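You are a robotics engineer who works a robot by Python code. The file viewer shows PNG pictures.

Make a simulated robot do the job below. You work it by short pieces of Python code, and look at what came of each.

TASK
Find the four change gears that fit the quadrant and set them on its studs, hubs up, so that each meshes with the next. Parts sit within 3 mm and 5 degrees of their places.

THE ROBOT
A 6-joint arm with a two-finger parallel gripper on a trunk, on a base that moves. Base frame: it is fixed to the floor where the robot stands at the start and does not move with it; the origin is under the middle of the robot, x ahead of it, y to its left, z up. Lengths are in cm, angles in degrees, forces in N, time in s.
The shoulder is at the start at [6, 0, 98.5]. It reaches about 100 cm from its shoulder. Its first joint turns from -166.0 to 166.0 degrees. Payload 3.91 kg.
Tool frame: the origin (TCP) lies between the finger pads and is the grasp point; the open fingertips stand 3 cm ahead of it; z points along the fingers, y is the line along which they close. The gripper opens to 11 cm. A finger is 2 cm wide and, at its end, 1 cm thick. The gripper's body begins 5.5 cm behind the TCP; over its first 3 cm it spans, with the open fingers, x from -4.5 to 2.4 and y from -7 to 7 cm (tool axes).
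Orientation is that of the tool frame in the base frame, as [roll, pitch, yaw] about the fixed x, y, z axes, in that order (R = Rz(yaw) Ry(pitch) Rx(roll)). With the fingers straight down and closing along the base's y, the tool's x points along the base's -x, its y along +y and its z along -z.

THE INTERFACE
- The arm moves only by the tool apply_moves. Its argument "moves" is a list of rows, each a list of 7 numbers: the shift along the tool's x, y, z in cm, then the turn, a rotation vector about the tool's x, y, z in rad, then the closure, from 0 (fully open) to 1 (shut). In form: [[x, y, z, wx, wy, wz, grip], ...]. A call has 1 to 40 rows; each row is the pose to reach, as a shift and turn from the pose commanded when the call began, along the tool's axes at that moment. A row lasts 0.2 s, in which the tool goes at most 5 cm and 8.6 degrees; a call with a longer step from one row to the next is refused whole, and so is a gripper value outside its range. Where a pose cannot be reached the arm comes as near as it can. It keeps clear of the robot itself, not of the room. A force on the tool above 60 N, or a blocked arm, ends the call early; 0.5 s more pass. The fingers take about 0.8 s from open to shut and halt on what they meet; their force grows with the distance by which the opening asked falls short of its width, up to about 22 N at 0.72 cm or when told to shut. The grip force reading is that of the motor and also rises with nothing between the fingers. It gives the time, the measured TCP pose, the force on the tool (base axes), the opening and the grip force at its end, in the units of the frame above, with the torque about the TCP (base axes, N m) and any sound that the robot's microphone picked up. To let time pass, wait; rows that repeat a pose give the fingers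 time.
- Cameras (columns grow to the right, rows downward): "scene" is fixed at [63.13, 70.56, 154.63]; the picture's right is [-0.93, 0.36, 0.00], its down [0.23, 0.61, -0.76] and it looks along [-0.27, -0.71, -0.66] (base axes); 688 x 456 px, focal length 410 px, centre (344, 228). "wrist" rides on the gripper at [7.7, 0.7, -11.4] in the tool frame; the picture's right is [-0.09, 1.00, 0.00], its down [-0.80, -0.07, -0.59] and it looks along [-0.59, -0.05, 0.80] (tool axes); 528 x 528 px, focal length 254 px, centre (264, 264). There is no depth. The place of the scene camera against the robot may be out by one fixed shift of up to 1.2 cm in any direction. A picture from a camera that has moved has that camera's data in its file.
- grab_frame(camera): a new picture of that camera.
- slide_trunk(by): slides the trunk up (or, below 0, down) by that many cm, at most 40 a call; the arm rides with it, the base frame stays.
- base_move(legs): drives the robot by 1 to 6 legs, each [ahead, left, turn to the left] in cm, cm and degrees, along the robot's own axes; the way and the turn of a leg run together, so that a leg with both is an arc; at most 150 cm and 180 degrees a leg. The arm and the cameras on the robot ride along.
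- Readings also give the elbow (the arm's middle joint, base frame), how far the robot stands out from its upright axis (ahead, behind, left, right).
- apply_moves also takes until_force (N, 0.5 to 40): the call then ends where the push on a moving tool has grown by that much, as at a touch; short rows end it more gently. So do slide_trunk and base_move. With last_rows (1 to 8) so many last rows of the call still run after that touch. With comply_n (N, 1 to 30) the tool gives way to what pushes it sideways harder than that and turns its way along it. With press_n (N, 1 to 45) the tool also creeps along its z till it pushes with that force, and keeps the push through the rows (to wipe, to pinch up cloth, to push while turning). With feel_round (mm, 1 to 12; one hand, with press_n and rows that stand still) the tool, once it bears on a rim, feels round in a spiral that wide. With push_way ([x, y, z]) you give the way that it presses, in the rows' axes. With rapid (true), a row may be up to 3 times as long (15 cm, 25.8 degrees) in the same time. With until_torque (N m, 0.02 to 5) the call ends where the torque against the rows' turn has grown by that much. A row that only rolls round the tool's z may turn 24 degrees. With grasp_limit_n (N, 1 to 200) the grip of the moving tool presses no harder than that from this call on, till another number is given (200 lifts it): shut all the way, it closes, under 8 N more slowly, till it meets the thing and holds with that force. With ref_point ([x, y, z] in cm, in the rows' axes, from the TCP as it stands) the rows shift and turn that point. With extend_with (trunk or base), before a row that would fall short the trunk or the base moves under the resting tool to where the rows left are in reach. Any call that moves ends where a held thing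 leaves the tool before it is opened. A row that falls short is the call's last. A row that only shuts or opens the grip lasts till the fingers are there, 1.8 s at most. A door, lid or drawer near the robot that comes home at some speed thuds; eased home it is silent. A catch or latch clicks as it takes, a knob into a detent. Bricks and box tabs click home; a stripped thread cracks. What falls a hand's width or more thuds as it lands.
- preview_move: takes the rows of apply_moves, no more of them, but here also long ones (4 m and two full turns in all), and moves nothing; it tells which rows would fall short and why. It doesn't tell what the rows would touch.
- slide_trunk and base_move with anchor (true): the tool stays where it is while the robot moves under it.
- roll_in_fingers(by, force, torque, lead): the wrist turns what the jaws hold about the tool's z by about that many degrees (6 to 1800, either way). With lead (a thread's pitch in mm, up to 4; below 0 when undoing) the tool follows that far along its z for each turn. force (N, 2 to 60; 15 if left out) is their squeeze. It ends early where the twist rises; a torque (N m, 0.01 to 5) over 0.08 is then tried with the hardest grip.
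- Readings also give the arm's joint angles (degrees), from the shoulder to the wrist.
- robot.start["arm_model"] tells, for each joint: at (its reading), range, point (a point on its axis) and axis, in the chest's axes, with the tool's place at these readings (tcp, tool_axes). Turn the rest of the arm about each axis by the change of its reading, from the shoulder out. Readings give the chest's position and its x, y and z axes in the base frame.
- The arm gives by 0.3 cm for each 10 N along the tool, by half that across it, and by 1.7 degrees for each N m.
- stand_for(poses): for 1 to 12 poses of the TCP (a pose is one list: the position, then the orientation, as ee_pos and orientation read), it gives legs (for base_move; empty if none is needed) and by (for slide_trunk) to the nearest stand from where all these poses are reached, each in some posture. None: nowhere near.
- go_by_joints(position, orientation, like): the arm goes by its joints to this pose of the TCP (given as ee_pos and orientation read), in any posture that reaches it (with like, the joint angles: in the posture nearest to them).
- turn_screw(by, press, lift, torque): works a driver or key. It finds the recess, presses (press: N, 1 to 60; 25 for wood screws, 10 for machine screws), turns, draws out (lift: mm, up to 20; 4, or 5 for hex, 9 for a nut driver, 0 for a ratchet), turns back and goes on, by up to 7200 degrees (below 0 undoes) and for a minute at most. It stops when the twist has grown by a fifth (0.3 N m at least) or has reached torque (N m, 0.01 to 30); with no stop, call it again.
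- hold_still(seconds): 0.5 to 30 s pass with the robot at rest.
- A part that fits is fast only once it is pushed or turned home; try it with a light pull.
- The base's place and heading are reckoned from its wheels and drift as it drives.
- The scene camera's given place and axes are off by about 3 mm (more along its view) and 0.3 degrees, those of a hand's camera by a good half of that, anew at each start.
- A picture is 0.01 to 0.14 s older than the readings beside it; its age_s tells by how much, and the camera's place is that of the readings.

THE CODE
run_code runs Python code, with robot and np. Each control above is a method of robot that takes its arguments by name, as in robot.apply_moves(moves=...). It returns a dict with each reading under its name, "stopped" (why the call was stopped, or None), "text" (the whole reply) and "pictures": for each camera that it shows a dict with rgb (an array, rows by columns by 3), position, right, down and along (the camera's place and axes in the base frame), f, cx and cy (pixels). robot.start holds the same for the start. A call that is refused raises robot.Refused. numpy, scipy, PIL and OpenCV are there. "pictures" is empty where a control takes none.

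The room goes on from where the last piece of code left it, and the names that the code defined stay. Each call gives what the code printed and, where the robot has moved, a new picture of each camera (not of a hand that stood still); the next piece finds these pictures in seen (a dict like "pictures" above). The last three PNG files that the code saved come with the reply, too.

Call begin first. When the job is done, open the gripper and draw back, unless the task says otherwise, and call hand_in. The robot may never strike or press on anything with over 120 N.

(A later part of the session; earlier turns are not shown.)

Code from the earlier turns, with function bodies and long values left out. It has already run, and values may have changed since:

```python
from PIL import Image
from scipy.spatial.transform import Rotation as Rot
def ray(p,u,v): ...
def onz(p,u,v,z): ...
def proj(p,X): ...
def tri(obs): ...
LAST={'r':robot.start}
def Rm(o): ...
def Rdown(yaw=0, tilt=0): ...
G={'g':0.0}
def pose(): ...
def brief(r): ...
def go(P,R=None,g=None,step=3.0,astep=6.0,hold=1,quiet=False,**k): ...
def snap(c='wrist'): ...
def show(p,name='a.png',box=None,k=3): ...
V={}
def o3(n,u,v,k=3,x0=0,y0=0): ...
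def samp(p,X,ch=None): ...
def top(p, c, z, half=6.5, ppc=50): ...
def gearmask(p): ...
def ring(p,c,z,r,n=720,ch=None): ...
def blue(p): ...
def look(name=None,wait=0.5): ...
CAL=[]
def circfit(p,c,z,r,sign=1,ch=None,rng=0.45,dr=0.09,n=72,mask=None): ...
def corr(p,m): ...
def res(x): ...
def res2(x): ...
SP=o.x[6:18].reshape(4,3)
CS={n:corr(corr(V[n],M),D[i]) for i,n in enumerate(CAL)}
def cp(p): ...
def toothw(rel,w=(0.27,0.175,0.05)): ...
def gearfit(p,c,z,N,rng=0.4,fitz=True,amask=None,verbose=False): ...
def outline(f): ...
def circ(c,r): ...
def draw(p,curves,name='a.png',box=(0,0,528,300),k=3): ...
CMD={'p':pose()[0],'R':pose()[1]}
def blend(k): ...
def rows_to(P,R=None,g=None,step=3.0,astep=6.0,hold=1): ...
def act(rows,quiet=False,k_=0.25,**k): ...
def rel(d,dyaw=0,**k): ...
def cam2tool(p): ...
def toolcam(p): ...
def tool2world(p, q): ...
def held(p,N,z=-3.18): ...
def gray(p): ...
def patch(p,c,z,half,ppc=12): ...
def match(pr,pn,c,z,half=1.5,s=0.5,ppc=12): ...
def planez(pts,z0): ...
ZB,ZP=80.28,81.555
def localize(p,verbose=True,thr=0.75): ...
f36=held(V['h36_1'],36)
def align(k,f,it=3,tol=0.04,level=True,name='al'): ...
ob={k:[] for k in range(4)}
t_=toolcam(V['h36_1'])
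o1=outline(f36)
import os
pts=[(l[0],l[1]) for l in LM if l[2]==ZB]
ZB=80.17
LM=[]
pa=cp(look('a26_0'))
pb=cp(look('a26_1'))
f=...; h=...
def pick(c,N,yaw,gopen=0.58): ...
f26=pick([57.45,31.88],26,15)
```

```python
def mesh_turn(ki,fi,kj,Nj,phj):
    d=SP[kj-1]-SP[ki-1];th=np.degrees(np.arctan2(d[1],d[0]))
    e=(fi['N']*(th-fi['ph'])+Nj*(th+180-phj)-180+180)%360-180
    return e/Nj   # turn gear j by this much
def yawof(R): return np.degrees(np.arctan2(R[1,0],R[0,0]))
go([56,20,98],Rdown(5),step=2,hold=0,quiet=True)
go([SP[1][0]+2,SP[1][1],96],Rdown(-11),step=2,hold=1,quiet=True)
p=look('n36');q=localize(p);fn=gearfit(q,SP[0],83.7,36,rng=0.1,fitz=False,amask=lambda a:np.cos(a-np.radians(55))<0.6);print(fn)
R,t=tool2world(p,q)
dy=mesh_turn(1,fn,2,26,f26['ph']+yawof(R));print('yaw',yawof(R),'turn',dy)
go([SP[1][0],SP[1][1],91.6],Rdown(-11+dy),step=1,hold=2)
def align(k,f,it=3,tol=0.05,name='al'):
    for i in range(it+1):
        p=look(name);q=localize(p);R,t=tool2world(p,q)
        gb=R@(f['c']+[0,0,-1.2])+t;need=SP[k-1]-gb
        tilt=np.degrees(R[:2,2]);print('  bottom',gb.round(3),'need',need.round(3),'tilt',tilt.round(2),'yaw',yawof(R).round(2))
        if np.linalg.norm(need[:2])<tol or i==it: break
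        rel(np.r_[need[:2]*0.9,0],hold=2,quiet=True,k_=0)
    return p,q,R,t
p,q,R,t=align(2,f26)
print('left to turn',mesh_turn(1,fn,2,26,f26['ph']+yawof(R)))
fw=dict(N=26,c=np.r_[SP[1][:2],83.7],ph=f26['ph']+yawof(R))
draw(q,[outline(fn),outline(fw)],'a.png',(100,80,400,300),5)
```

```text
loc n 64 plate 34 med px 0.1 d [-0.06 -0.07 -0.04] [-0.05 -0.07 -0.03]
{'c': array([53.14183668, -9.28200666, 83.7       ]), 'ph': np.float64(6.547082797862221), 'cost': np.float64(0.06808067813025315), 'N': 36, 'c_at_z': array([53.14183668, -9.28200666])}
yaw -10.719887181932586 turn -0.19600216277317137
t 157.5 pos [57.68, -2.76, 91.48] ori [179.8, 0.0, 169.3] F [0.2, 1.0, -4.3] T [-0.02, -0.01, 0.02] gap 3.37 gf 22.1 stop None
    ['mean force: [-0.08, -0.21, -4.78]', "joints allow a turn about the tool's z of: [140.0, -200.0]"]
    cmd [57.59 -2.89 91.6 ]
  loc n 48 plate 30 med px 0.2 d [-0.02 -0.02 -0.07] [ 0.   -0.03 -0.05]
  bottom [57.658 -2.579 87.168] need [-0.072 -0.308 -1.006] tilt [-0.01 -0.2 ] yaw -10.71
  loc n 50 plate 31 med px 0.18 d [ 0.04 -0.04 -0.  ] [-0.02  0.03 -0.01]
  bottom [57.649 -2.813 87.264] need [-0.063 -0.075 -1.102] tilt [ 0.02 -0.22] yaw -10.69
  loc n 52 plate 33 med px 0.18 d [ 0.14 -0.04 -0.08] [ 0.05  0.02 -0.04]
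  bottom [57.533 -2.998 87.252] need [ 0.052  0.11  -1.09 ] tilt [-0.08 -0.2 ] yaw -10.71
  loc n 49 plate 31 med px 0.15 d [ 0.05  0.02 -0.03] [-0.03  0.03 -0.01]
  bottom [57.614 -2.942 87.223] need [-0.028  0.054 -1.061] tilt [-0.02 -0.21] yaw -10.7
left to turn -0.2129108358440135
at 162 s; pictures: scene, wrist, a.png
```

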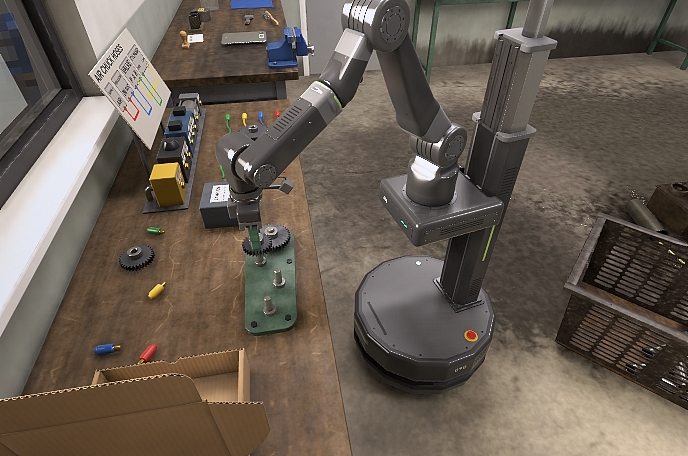

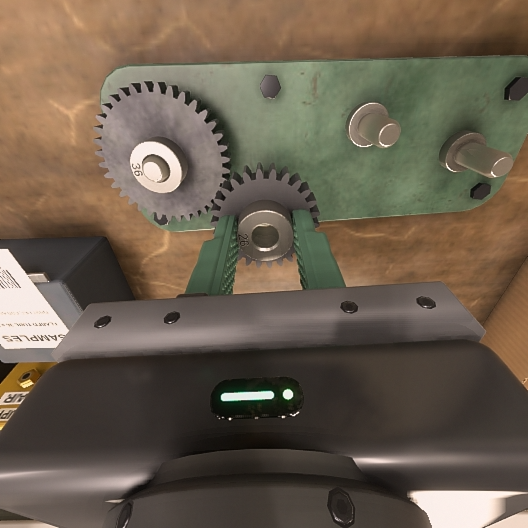

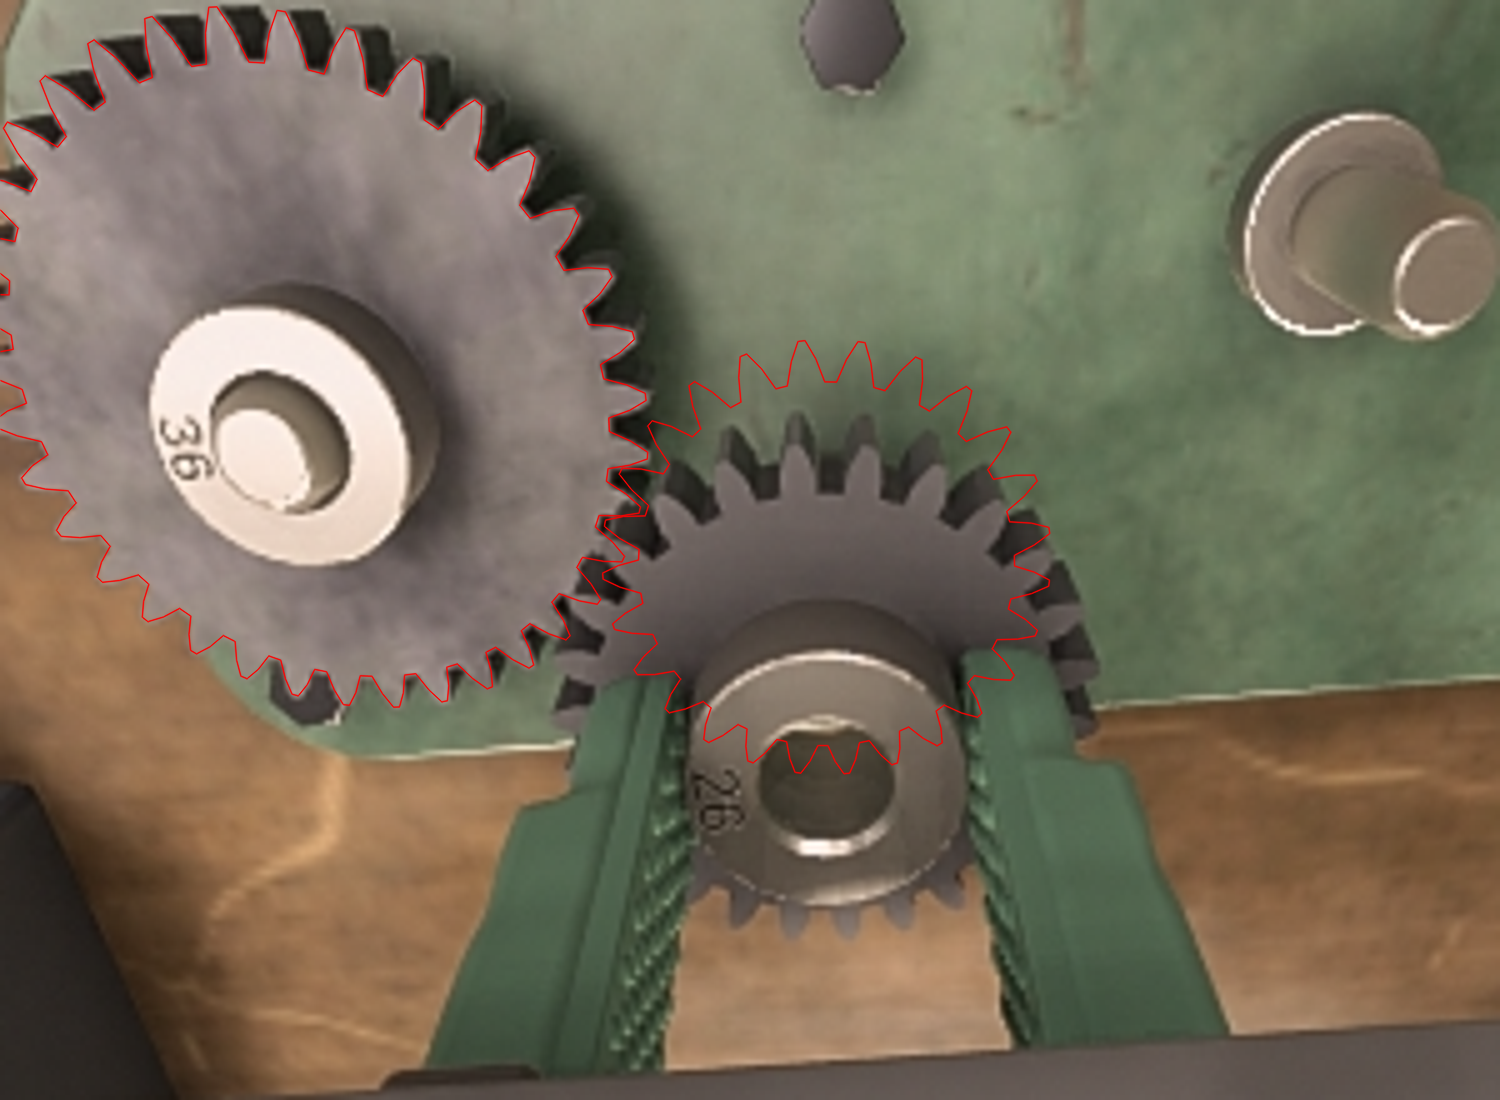

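```python
def insert(zseat=86.9,n=5,f=9):
    zs=[]
    for i in range(n):
        xy=CMD['p'][:2].copy();Rk=CMD['R'].copy()
        r=go([*xy,zseat-0.6],step=0.2,until_force=f,k_=0,quiet=True)
        CMD['p'][:2]=xy;CMD['R']=Rk
        z=r['ee_pos'][2];zs.append(z)
        r=robot.hold_still(seconds=0.5);LAST['r']=r;F=np.array(r['mean force']);print('   mean F',F)
        if z<zseat+0.25: break
        if len(zs)>=3 and zs[-3]-z<0.1: break
        rel([np.clip(F[0]*0.02,-.08,.08),np.clip(F[1]*0.02,-.08,.08),0],hold=0,k_=0,quiet=True)
    return z
rel([0,0,0],dyaw=-0.2,hold=0,quiet=True,k_=0)
z=insert(86.85)
p=look('i26');q=localize(p);R,t=tool2world(p,q);print(R@f26['c']+t,t)
show(p,'a.png',(100,80,400,300),5)
```

```text
t 168.0 pos [57.49, -3.13, 86.92] ori [179.9, -0.1, 168.8] F [0.6, 0.4, -3.8] T [-0.01, 0.02, -0.01] gap 3.37 gf 22.0 stop stopped in row 26: the force on the tool changed by as much as was asked; the commanded pose now lies on the row's line, as far along as the tool got
    ["joints allow a turn about the tool's z of: [140.0, -200.0]", "stopped in row 26: the force on the tool changed by as much as was asked; the commanded pose now lies on the row's line, as far along as the tool got"]
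    cmd [57.49 -3.13 86.92]
   mean F [-0.48  1.23 -3.06]
  loc n 19 plate 17 med px 0.19 d [-0.03 -0.02 -0.16] [-0.01  0.01  0.03]
[57.59810068 -2.91135461 83.90940617] [57.65811477 -2.98022241 86.97694973]
at 169 s; pictures: scene, wrist, a.png
```

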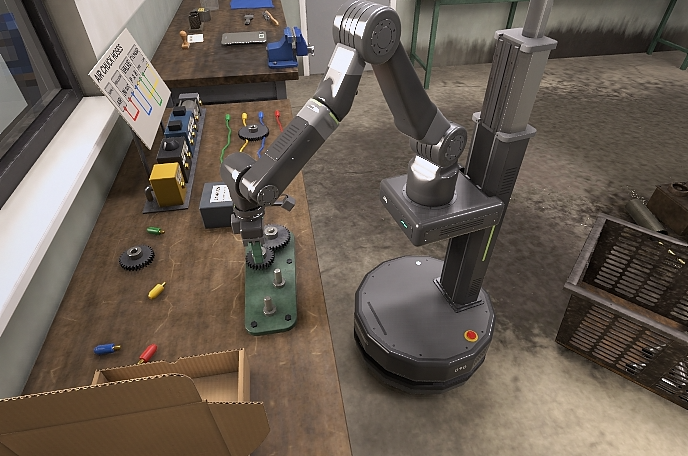

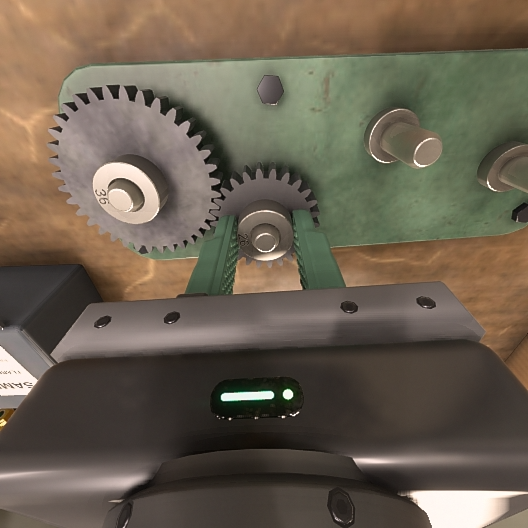

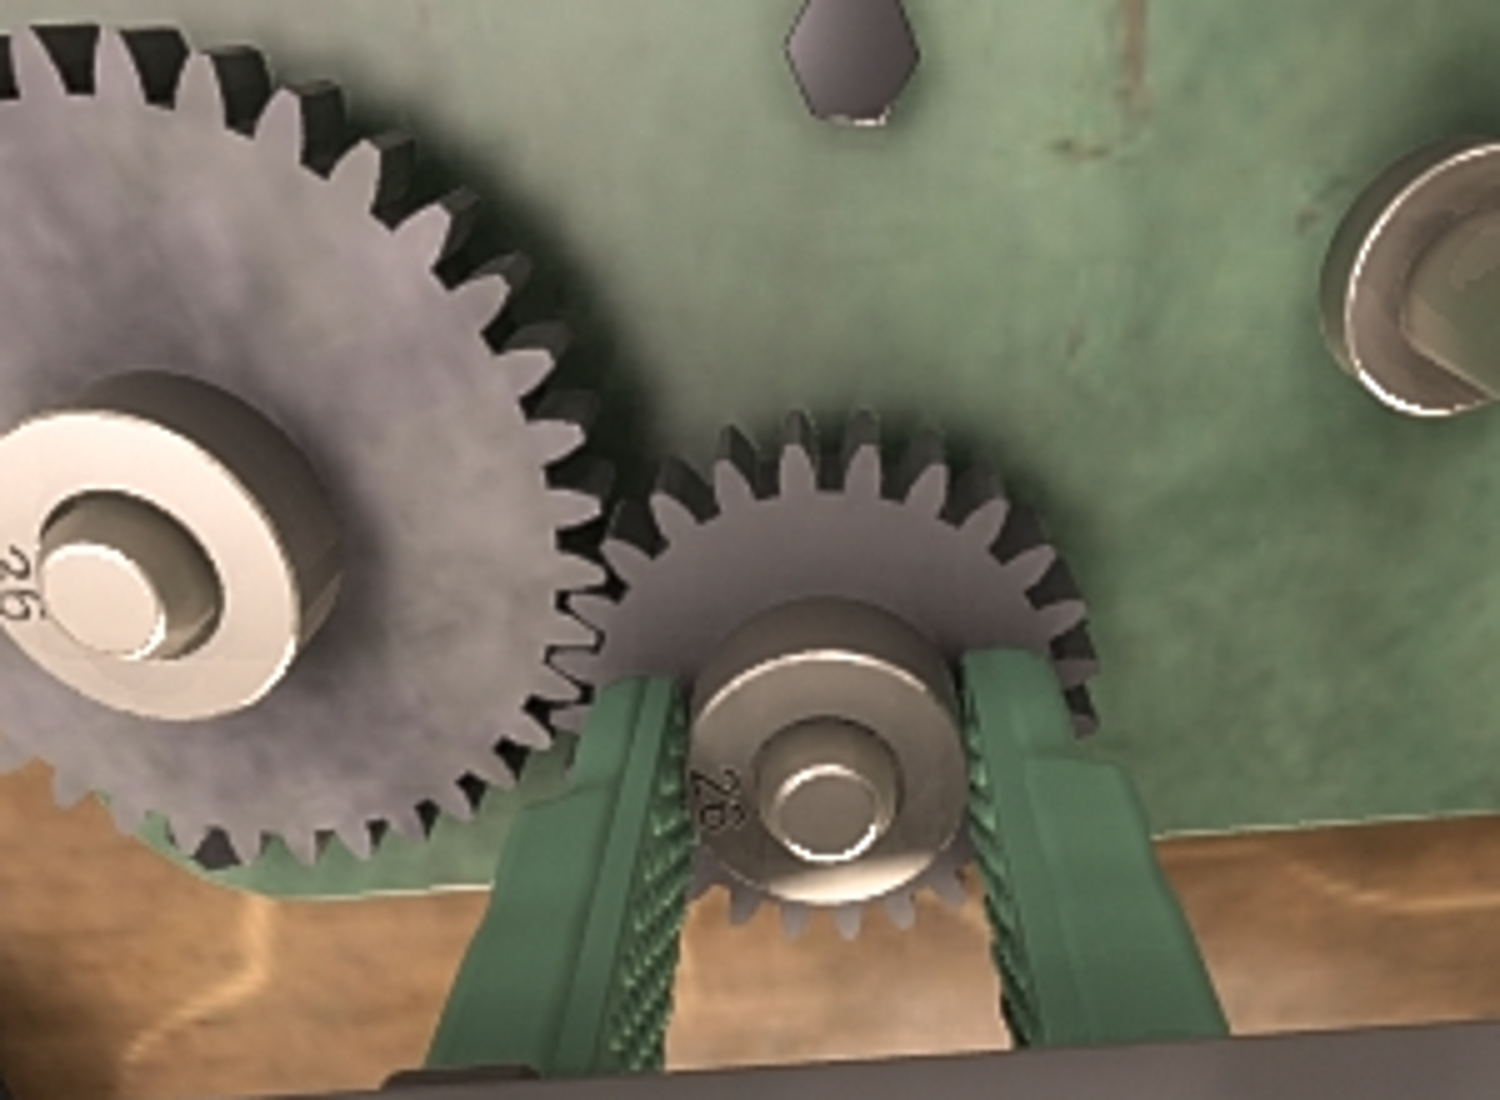

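```python
def release():
    rel([0,0,0],g=0.64,hold=3,quiet=True,k_=0)
    rel([0,0,0],g=0.58,hold=2,quiet=True)
    rel([0,0,6],step=1.5,hold=0,quiet=True)
release()
go([60,-3,96],Rdown(-11),g=0.3,hold=1,quiet=True)
p=look('s26');q=localize(p)
fa=gearfit(q,SP[0],83.7,36,rng=0.1,amask=lambda a:np.cos(a-np.radians(55))<0.8);fb=gearfit(q,SP[1],83.7,26,rng=0.1,amask=lambda a:np.cos(a-np.radians(235))<0.8)
print(fa,fb,mesh_turn(1,fa,2,26,fb['ph']))
draw(q,[outline(fa),outline(fb)],'b.png',(80,20,380,220),5)
go([52,-20,102],Rdown(-11),hold=0,quiet=True)
go([46,-66,98],Rdown(-11),hold=1,quiet=True);pa=cp(look('a44_0'))
go([46,-71.8,91],Rdown(-11),g=0.55,hold=2);pb=cp(look('a44_1'))
for p in (pa,pb):
    f=gearfit(p,[45.6,-71.9],81.37,44,rng=0.5);print(f)
    h,q=circfit(p,f['c'],82.93,1.7);print(h,q)
draw(pb,[outline(f),circ([*h[:2],82.93],h[2])],'a.png',(160,60,400,300),5)
```

```text
loc n 67 plate 26 med px 0.09 d [-0.03 -0.04 -0.1 ] [-0.   -0.02 -0.04]
{'c': array([53.14104222, -9.27971792, 83.71308943]), 'ph': np.float64(6.561774407076076), 'cost': np.float64(0.06640428464564319), 'N': 36, 'c_at_z': array([53.14127801, -9.2844195 ])} {'c': array([57.624798  , -2.90699302, 83.74399156]), 'ph': np.float64(3.7200082050125123), 'cost': np.float64(0.04338339089543758), 'N': 26, 'c_at_z': array([57.63399078, -2.91087727])} 0.11754369122144663
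t 182.8 pos [46.19, -71.84, 90.62] ori [180.0, 0.1, 169.0] F [-0.3, -0.1, 0.1] T [0.0, 0.0, 0.0] gap 4.99 gf 0.0 stop None
    ['mean force: [-0.13, -0.67, -0.27]', "joints allow a turn about the tool's z of: [200.0, -130.0]"]
    cmd [ 46.05 -71.81  90.9 ]
{'c': array([ 45.5300701 , -71.95393916,  81.3793293 ]), 'ph': np.float64(2.3685159659821577), 'cost': np.float64(0.014188374352574851), 'N': 44, 'c_at_z': array([ 45.53222168, -71.95661304])}
[ 45.52968967 -71.95079938   1.69637425] 0.9307800885005533
{'c': array([ 45.61608973, -71.8902288 ,  81.37962615]), 'ph': np.float64(2.3886407919681227), 'cost': np.float64(0.04067865194169793), 'N': 44, 'c_at_z': array([ 45.61919087, -71.89127733])}
[ 45.6288941  -71.89626028   1.69581817] 0.9524193117125306
at 183 s; pictures: scene, wrist, b.png, a.png
```

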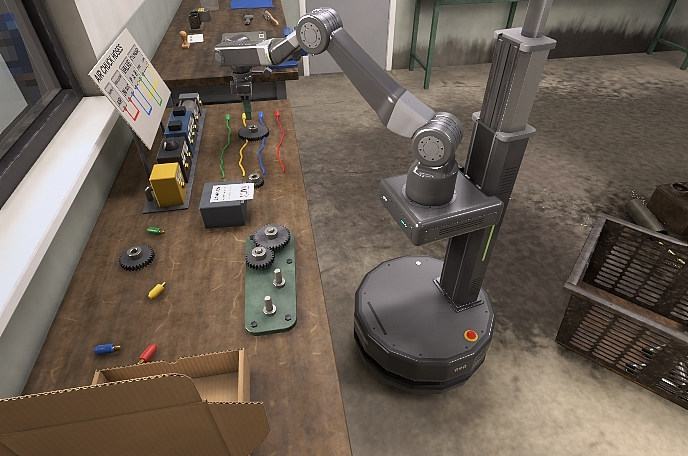

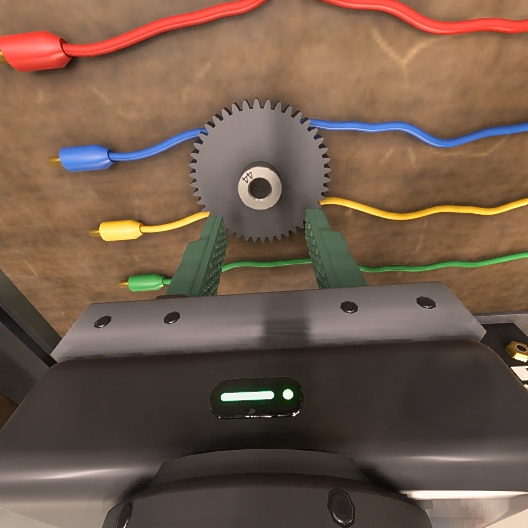

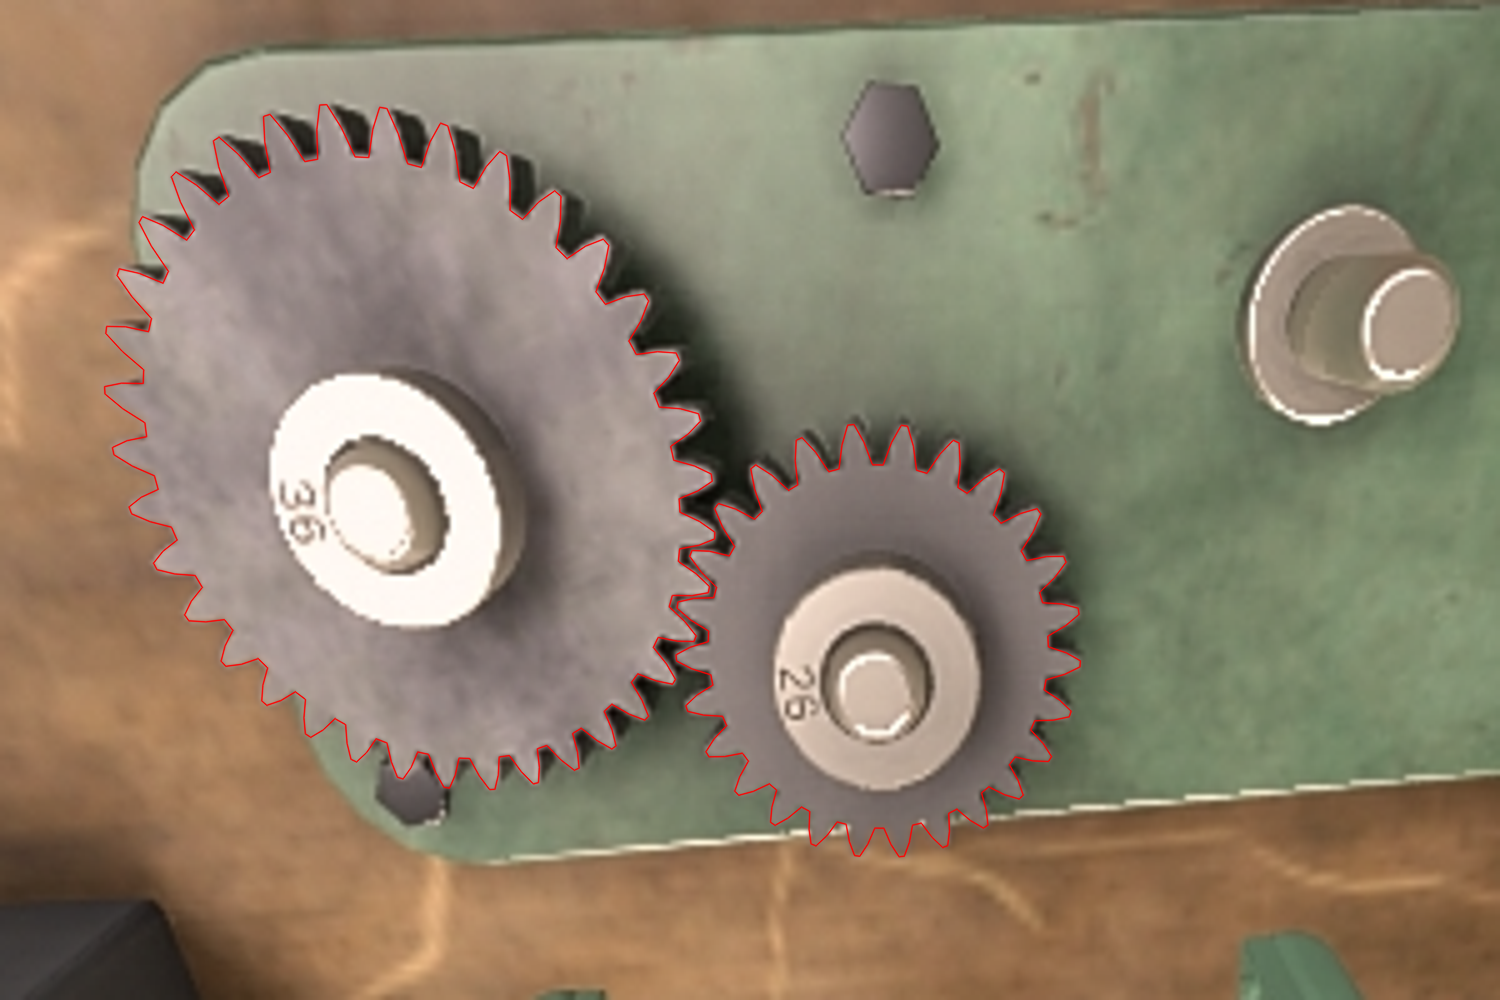

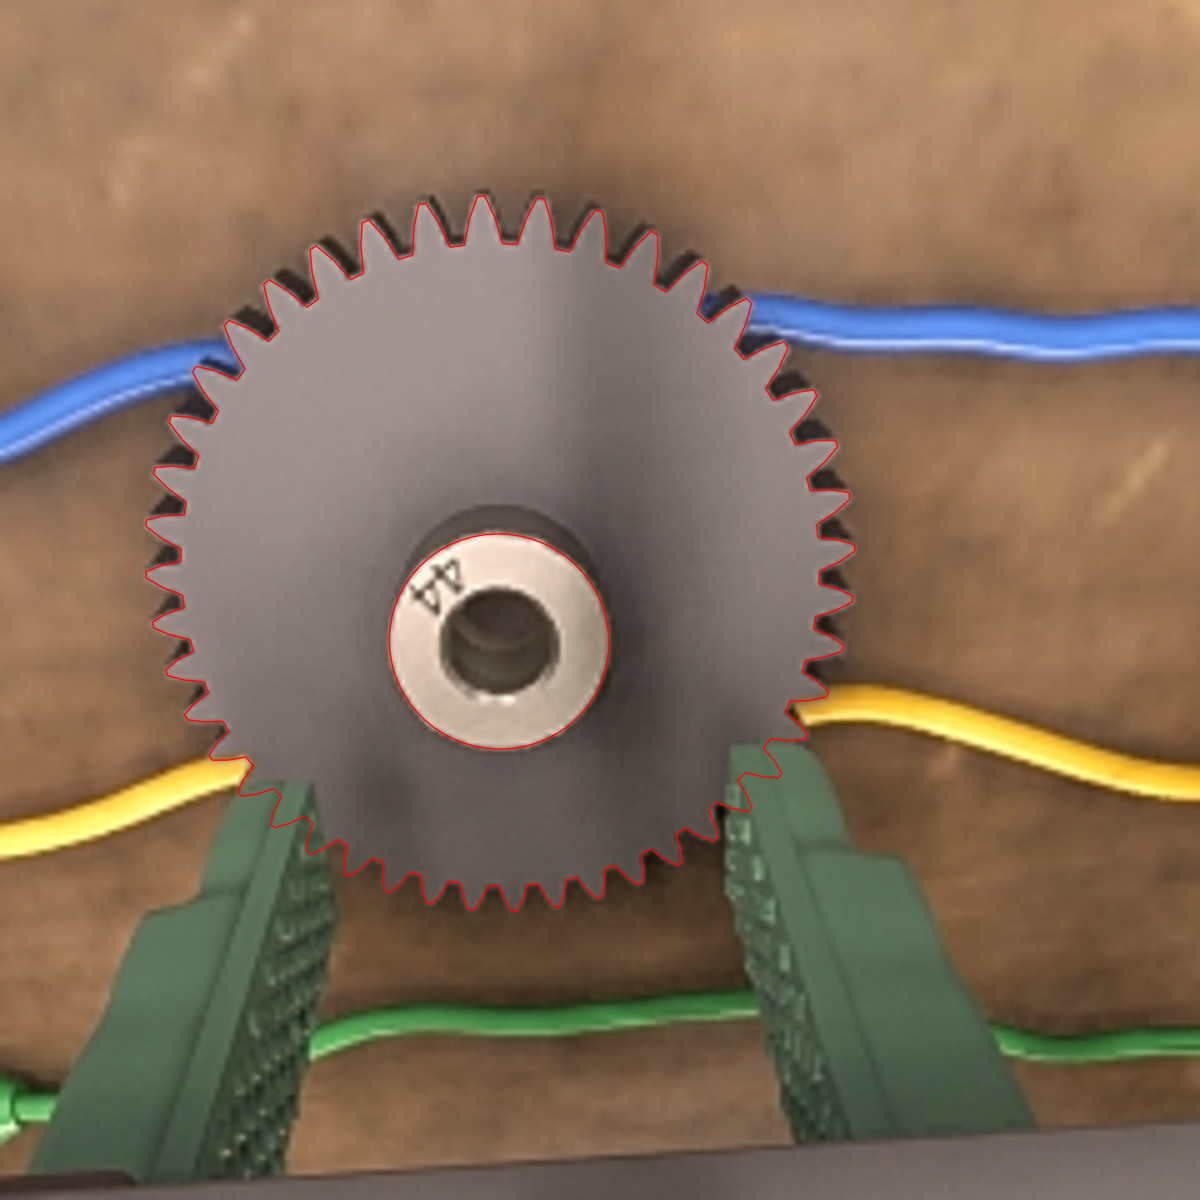

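```python
f44=pick([45.58,-71.92],44,-11)
```

```text
pre {'c': array([-0.43146005, -0.25942879, -5.27496747]), 'ph': np.float64(5.302340538488722), 'cost': np.float64(0.012627055551087002), 'N': 44, 'c_at_z': array([-0.39906168, -0.26349926])} [-0.44867392 -0.24491681  1.69384852] 0.9508803244907492
NOT THERE
at 186 s; pictures: scene, wrist
```

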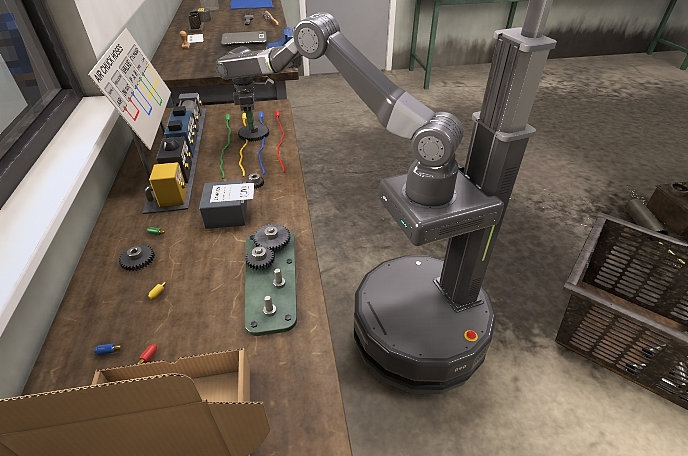

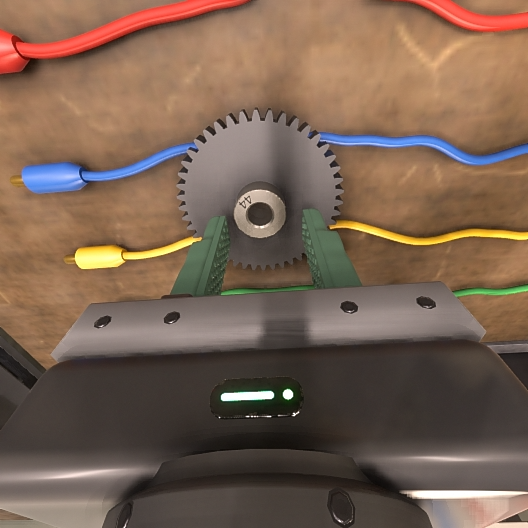

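```python
print(CMD['p'],LAST['r']['ee_pos'],LAST['r']['orientation'],cam2tool(V['pk'])[0])
off=Rot.from_euler('z',-11,degrees=True).as_matrix()@np.array([-0.44,-0.25,0])
f44=pick(CMD['p']+off,44,-11)
```

```text
[ 45.6275 -71.9275  86.715 ] [45.78, -71.95, 86.77] [179.8, -0.1, 168.9] [ 45.96189082 -71.6022871   86.61373558]
pre {'c': array([ 0.08821107,  0.03810066, -5.24664405]), 'ph': np.float64(5.370854362383404), 'cost': np.float64(0.012469517505264307), 'N': 44, 'c_at_z': array([0.13613979, 0.03433034])} [0.08031896 0.03394267 1.70425409] 0.9365739942457181
t 190.1 pos [45.43, -72.08, 84.4] ori [179.9, -0.1, 168.9] F [-1.4, 0.1, -0.3] T [-0.05, 0.01, 0.03] gap 4.6 gf 0.2 stop stopped in row 10: the force on the tool changed by as much as was asked; the commanded pose now lies on the row's line, as far along as the tool got
    ["joints allow a turn about the tool's z of: [210.0, -130.0]", "stopped in row 10: the force on the tool changed by as much as was asked; the commanded pose now lies on the row's line, as far along as the tool got"]
    cmd [ 45.43 -72.08  84.4 ]
t 193.6 pos [45.44, -71.97, 84.47] ori [179.9, 0.3, 168.8] F [-1.0, 0.6, 0.0] T [-0.07, -0.07, -0.03] gap 3.33 gf 22.0 stop None
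    ['mean force: [-0.06, 0.34, 0.04]', "joints allow a turn about the tool's z of: [210.0, -130.0]"]
    cmd [ 45.31 -72.05  84.5 ]
t 196.5 pos [45.33, -71.96, 94.5] ori [179.9, 0.2, 168.8] F [0.7, 0.2, -10.7] T [0.0, 0.0, 0.0] gap 3.3 gf 21.7 stop None
    ["joints allow a turn about the tool's z of: [210.0, -130.0]"]
    cmd [ 45.31 -72.05  94.5 ]
  held [ 0.051  0.042 -3.447] ph 4.38 cost 0.015 hub [0.049 0.031 1.679] 0.82
at 197 s; pictures: scene, wrist, a.png
```

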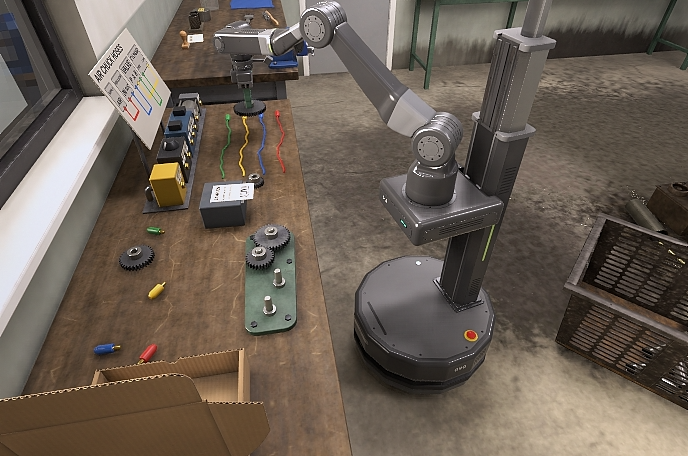

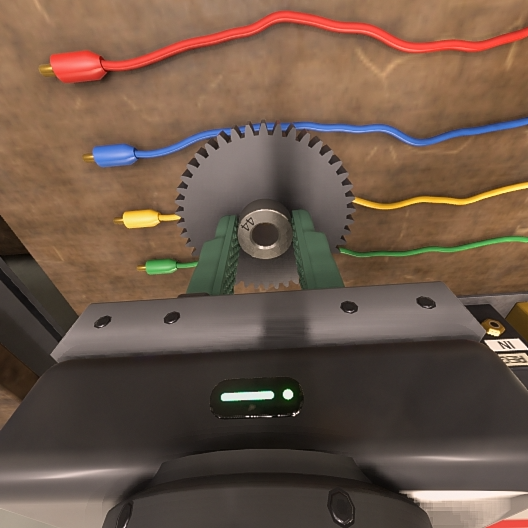

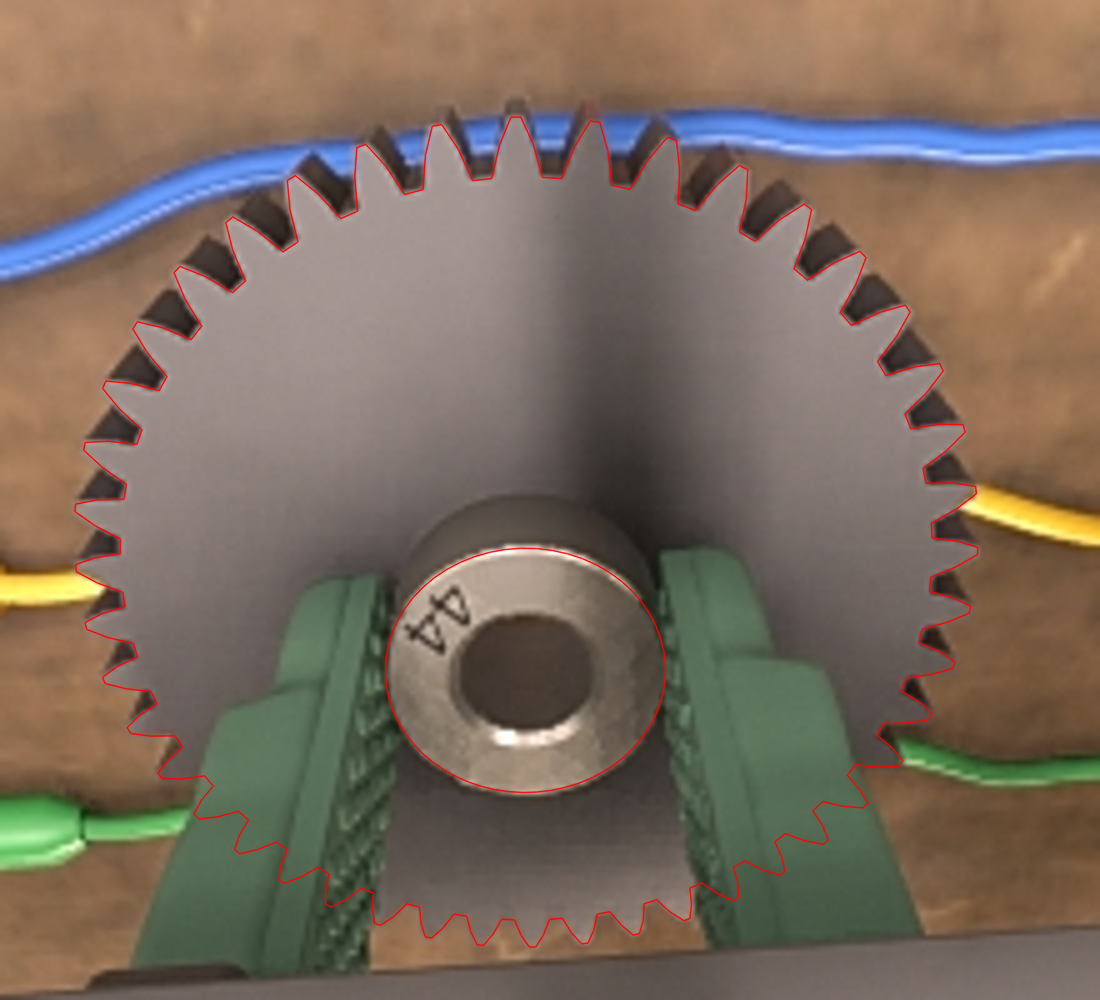

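```python
p=look('h44b',1.5);f=held(p,44,-3.45);print(LAST['r']['finger_gap'],LAST['r']['mean force'])
```

```text
held [ 0.049  0.043 -3.442] ph 4.38 cost 0.016 hub [0.044 0.03  1.68 ] 0.82
3.3 [-0.14, 0.12, -10.38]
at 198 s; pictures: scene, wrist
```

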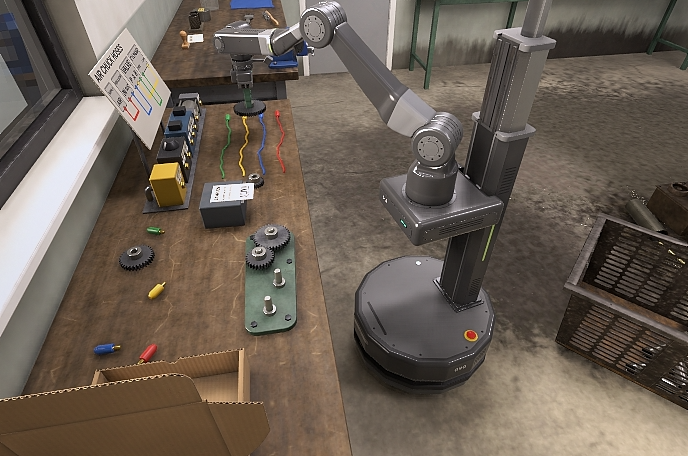

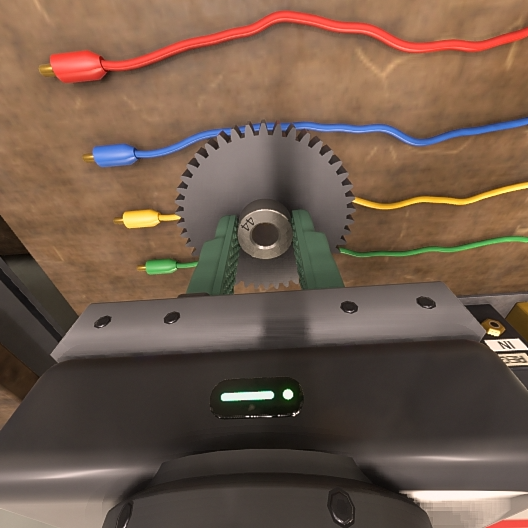

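```python
def smooth(P,R=None,n=30,**k):
    p0,R0=CMD['p'],CMD['R']
    if R is None: R=R0
    d=R0.T@(np.array(P,float)-p0); w=Rot.from_matrix(R0.T@R).as_rotvec()
    s=(1-np.cos(np.pi*np.arange(1,n+1)/n))/2
    rows=[[float(x) for x in list(d*u)+list(w*u)+[G['g']]] for u in s];rows.append(rows[-1])
    return act(rows,**k)
smooth([45.5,-26,95.5],Rdown(-11),n=32)
f=held(look('h44c',0.5),44,-3.45)
if f['c'][2]>-3.65:
    smooth([SP[2][0]+0.5,SP[2][1]+3.5,95],Rdown(-11),n=28)
    p=look('n26');f44=held(p,44,-3.45);q=localize(p);R,t=tool2world(p,q)
    fn=gearfit(q,SP[1],83.72,26,rng=0.1,fitz=False,amask=lambda a:(np.cos(a-np.radians(235))<0.8)&(np.cos(a-np.radians(90))<0.5));print(fn,fb['ph'])
    dy=mesh_turn(2,fn,3,44,f44['ph']+yawof(R));print('yaw',yawof(R),'turn',dy)
    draw(q,[outline(fn)],'a.png',(40,60,400,300),4)
```

```text
t 205.2 pos [45.57, -25.8, 95.39] ori [179.9, 0.3, 168.8] F [-0.1, -0.2, -10.1] T [-0.02, 0.0, 0.0] gap 3.3 gf 22.1 stop None
    ["joints allow a turn about the tool's z of: [160.0, -170.0]"]
    cmd [ 45.5 -26.   95.5]
  held [ 0.051  0.039 -3.445] ph 4.35 cost 0.01 hub [0.09  0.039 1.712] 0.51
t 212.3 pos [55.4, 9.11, 94.91] ori [-180.0, 0.3, 168.8] F [0.4, -0.5, -10.2] T [0.01, 0.03, 0.03] gap 3.3 gf 22.0 stop None
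    ["joints allow a turn about the tool's z of: [130.0, -210.0]"]
    cmd [55.55  8.97 95.  ]
  held [-3.000e-03  5.100e-02 -3.325e+00] ph 4.43 cost 0.029 hub [0.02  0.044 1.701] 0.41
  loc n 48 plate 5 med px 0.13 d [-0.04  0.06 -0.09] [ 0.03 -0.01 -0.08]
{'c': array([57.67137651, -3.02358157, 83.72      ]), 'ph': np.float64(3.790981150373117), 'cost': np.float64(0.04474872162220326), 'N': 26, 'c_at_z': array([57.67137651, -3.02358157])} 3.7200082050125123
yaw -11.108344629131157 turn -1.4465528840648652
at 213 s; pictures: scene, wrist, a.png
```

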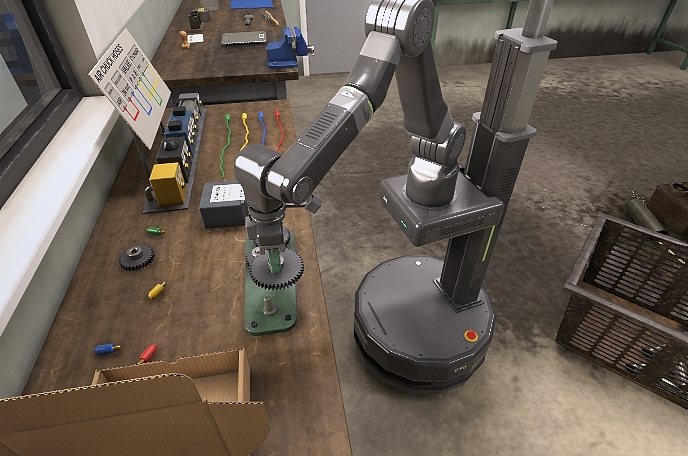

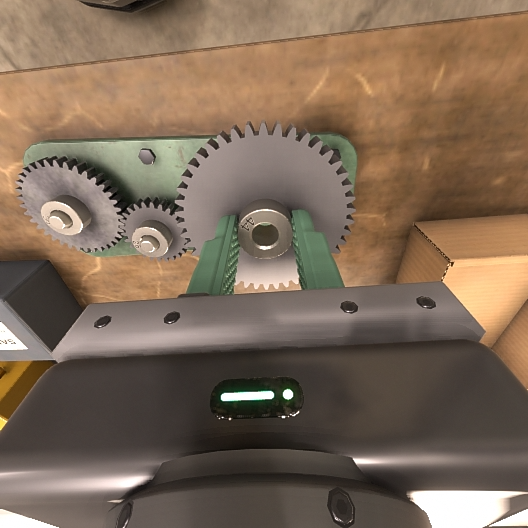

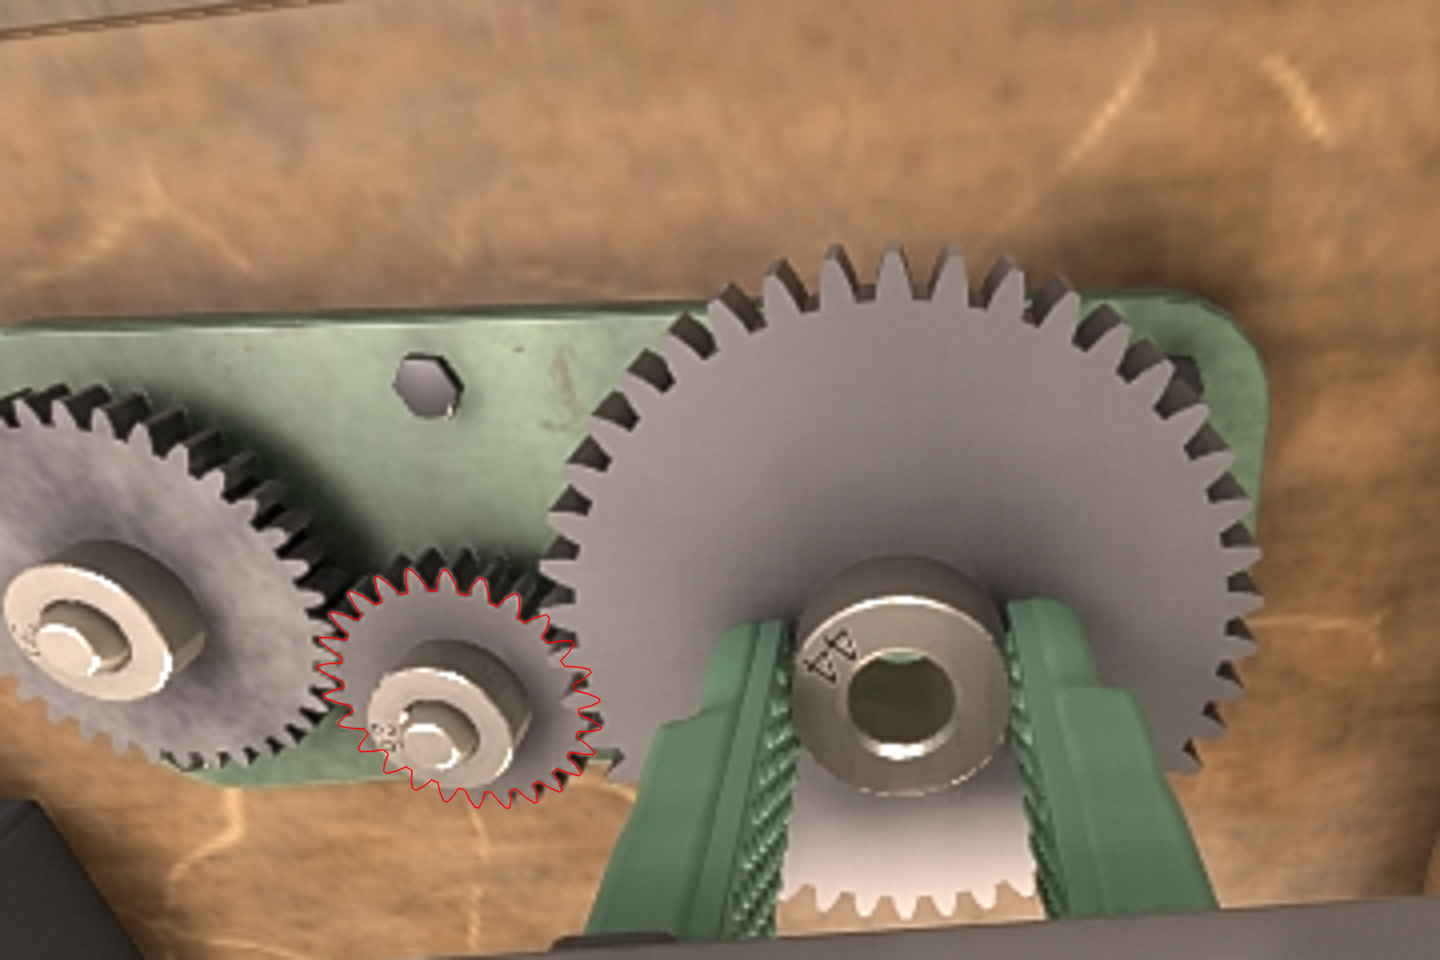

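```python
f44=held(V['h44c'],44,-3.45)
dy=mesh_turn(2,fb,3,44,f44['ph']+yawof(R))
smooth([SP[2][0],SP[2][1]-0.15,91.9],Rot.from_euler('z',dy,degrees=True).as_matrix()@CMD['R'],n=10,k_=0)
p,q,R,t=align(3,f44)
dy=mesh_turn(2,fb,3,44,f44['ph']+yawof(R));print('left to turn',dy)
held(p,44,-3.45)
fw=dict(N=44,c=np.r_[SP[2][:2],83.7],ph=f44['ph']+yawof(R))
draw(q,[outline(fb),outline(fw),circ(SP[3],.6),circ(SP[1],.6),circ(SP[0],.6)],'a.png',(40,80,420,300),4)
```

```text
held [ 0.051  0.039 -3.445] ph 4.35 cost 0.01 hub [0.09  0.039 1.712] 0.51
t 215.2 pos [55.14, 5.59, 91.9] ori [-179.9, 0.2, 167.9] F [0.1, 0.1, -9.4] T [0.01, -0.01, 0.01] gap 3.3 gf 22.1 stop None
    ["joints allow a turn about the tool's z of: [130.0, -210.0]"]
    cmd [55.05  5.32 91.9 ]
  loc n 54 plate 11 med px 0.19 d [-0.06 -0.01 -0.12] [ 0.03 -0.03  0.01]
  bottom [55.153  5.63  87.296] need [-0.103 -0.158 -1.132] tilt [-0.16  0.15] yaw -12.09
  loc n 54 plate 11 med px 0.15 d [-0.04  0.01  0.04] [ 0.01  0.05 -0.06]
  bottom [55.052  5.478 87.377] need [-0.002 -0.007 -1.212] tilt [-0.15  0.14] yaw -12.08
left to turn -0.35333620853581044
  held [-3.00e-03  4.90e-02 -3.33e+00] ph 4.41 cost 0.029 hub [0.026 0.026 1.716] 0.41
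at 217 s; pictures: scene, wrist, a.png
```

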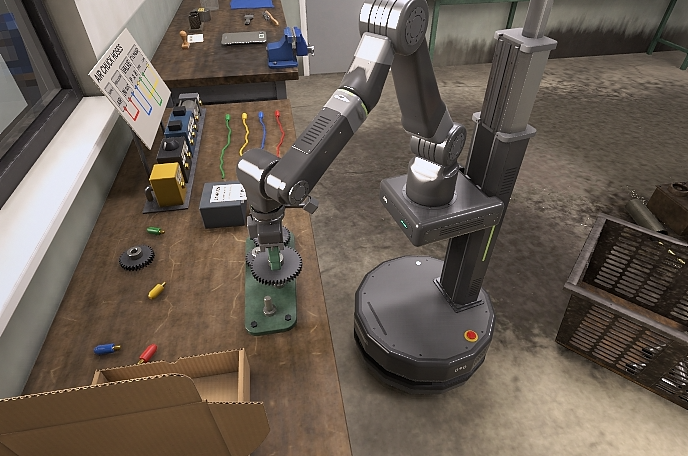

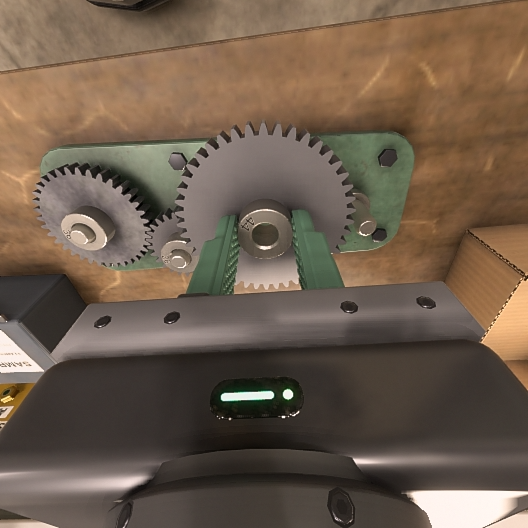

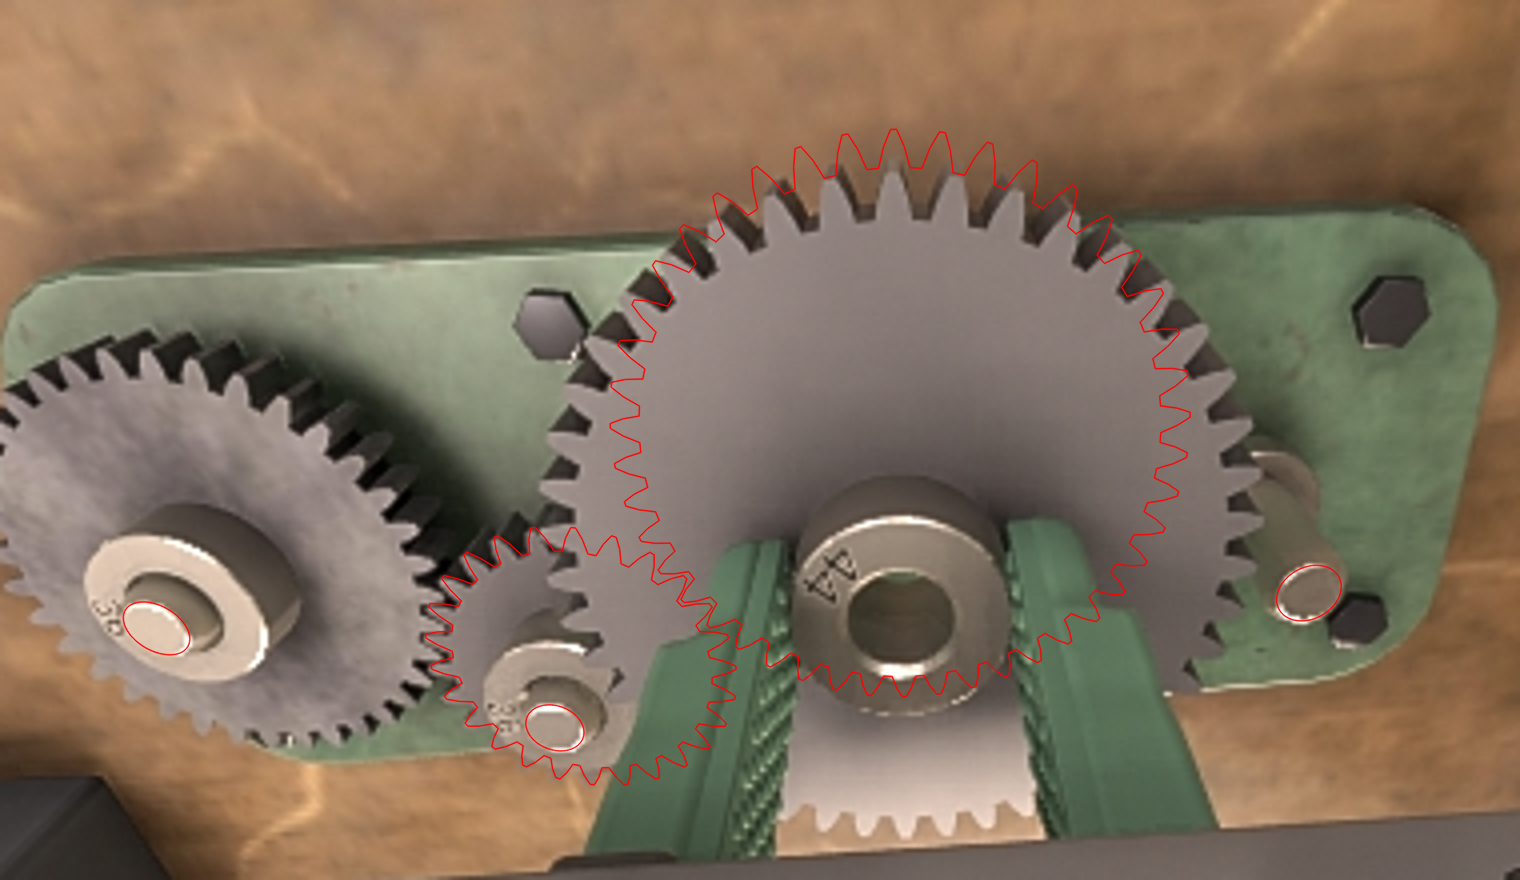

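```python
rel([0,0,0],dyaw=-0.35,hold=1,quiet=True,k_=0)
z=insert(87.1)
p=look('i44');q=localize(p);R,t=tool2world(p,q);f=held(p,44,-3.3);print(R@f['c']+t,t)
show(p,'a.png',(60,80,400,300),4.5)
```

```text
t 221.1 pos [54.91, 5.24, 89.06] ori [179.8, 0.5, 167.5] F [2.8, 3.2, -10.7] T [0.15, -0.08, 0.03] gap 3.3 gf 21.9 stop stopped in row 16: the force on the tool changed by as much as was asked; the commanded pose now lies on the row's line, as far along as the tool got
    ["joints allow a turn about the tool's z of: [130.0, -210.0]", "stopped in row 16: the force on the tool changed by as much as was asked; the commanded pose now lies on the row's line, as far along as the tool got"]
    cmd [54.91  5.24 89.06]
   mean F [  3.68   3.9  -11.4 ]
t 225.1 pos [54.98, 5.27, 87.26] ori [-180.0, 0.1, 167.6] F [1.3, -0.4, -7.6] T [-0.02, -0.01, 0.01] gap 3.3 gf 21.9 stop stopped in row 13: the force on the tool changed by as much as was asked; the commanded pose now lies on the row's line, as far along as the tool got
    ["joints allow a turn about the tool's z of: [130.0, -210.0]", "stopped in row 13: the force on the tool changed by as much as was asked; the commanded pose now lies on the row's line, as far along as the tool got"]
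    cmd [54.98  5.27 87.26]
   mean F [ 0.79 -0.72 -9.14]
  loc n 32 plate 8 med px 0.23 d [-0.05  0.01  0.04] [ 0.06  0.02 -0.07]
  held [-0.005  0.045 -3.333] ph 4.37 cost 0.027 hub [ 0.033 -0.073  1.749] 0.43
[55.03666578  5.50089763 83.95132979] [55.02020322  5.4638541  87.2842945 ]
at 226 s; pictures: scene, wrist, a.png
```

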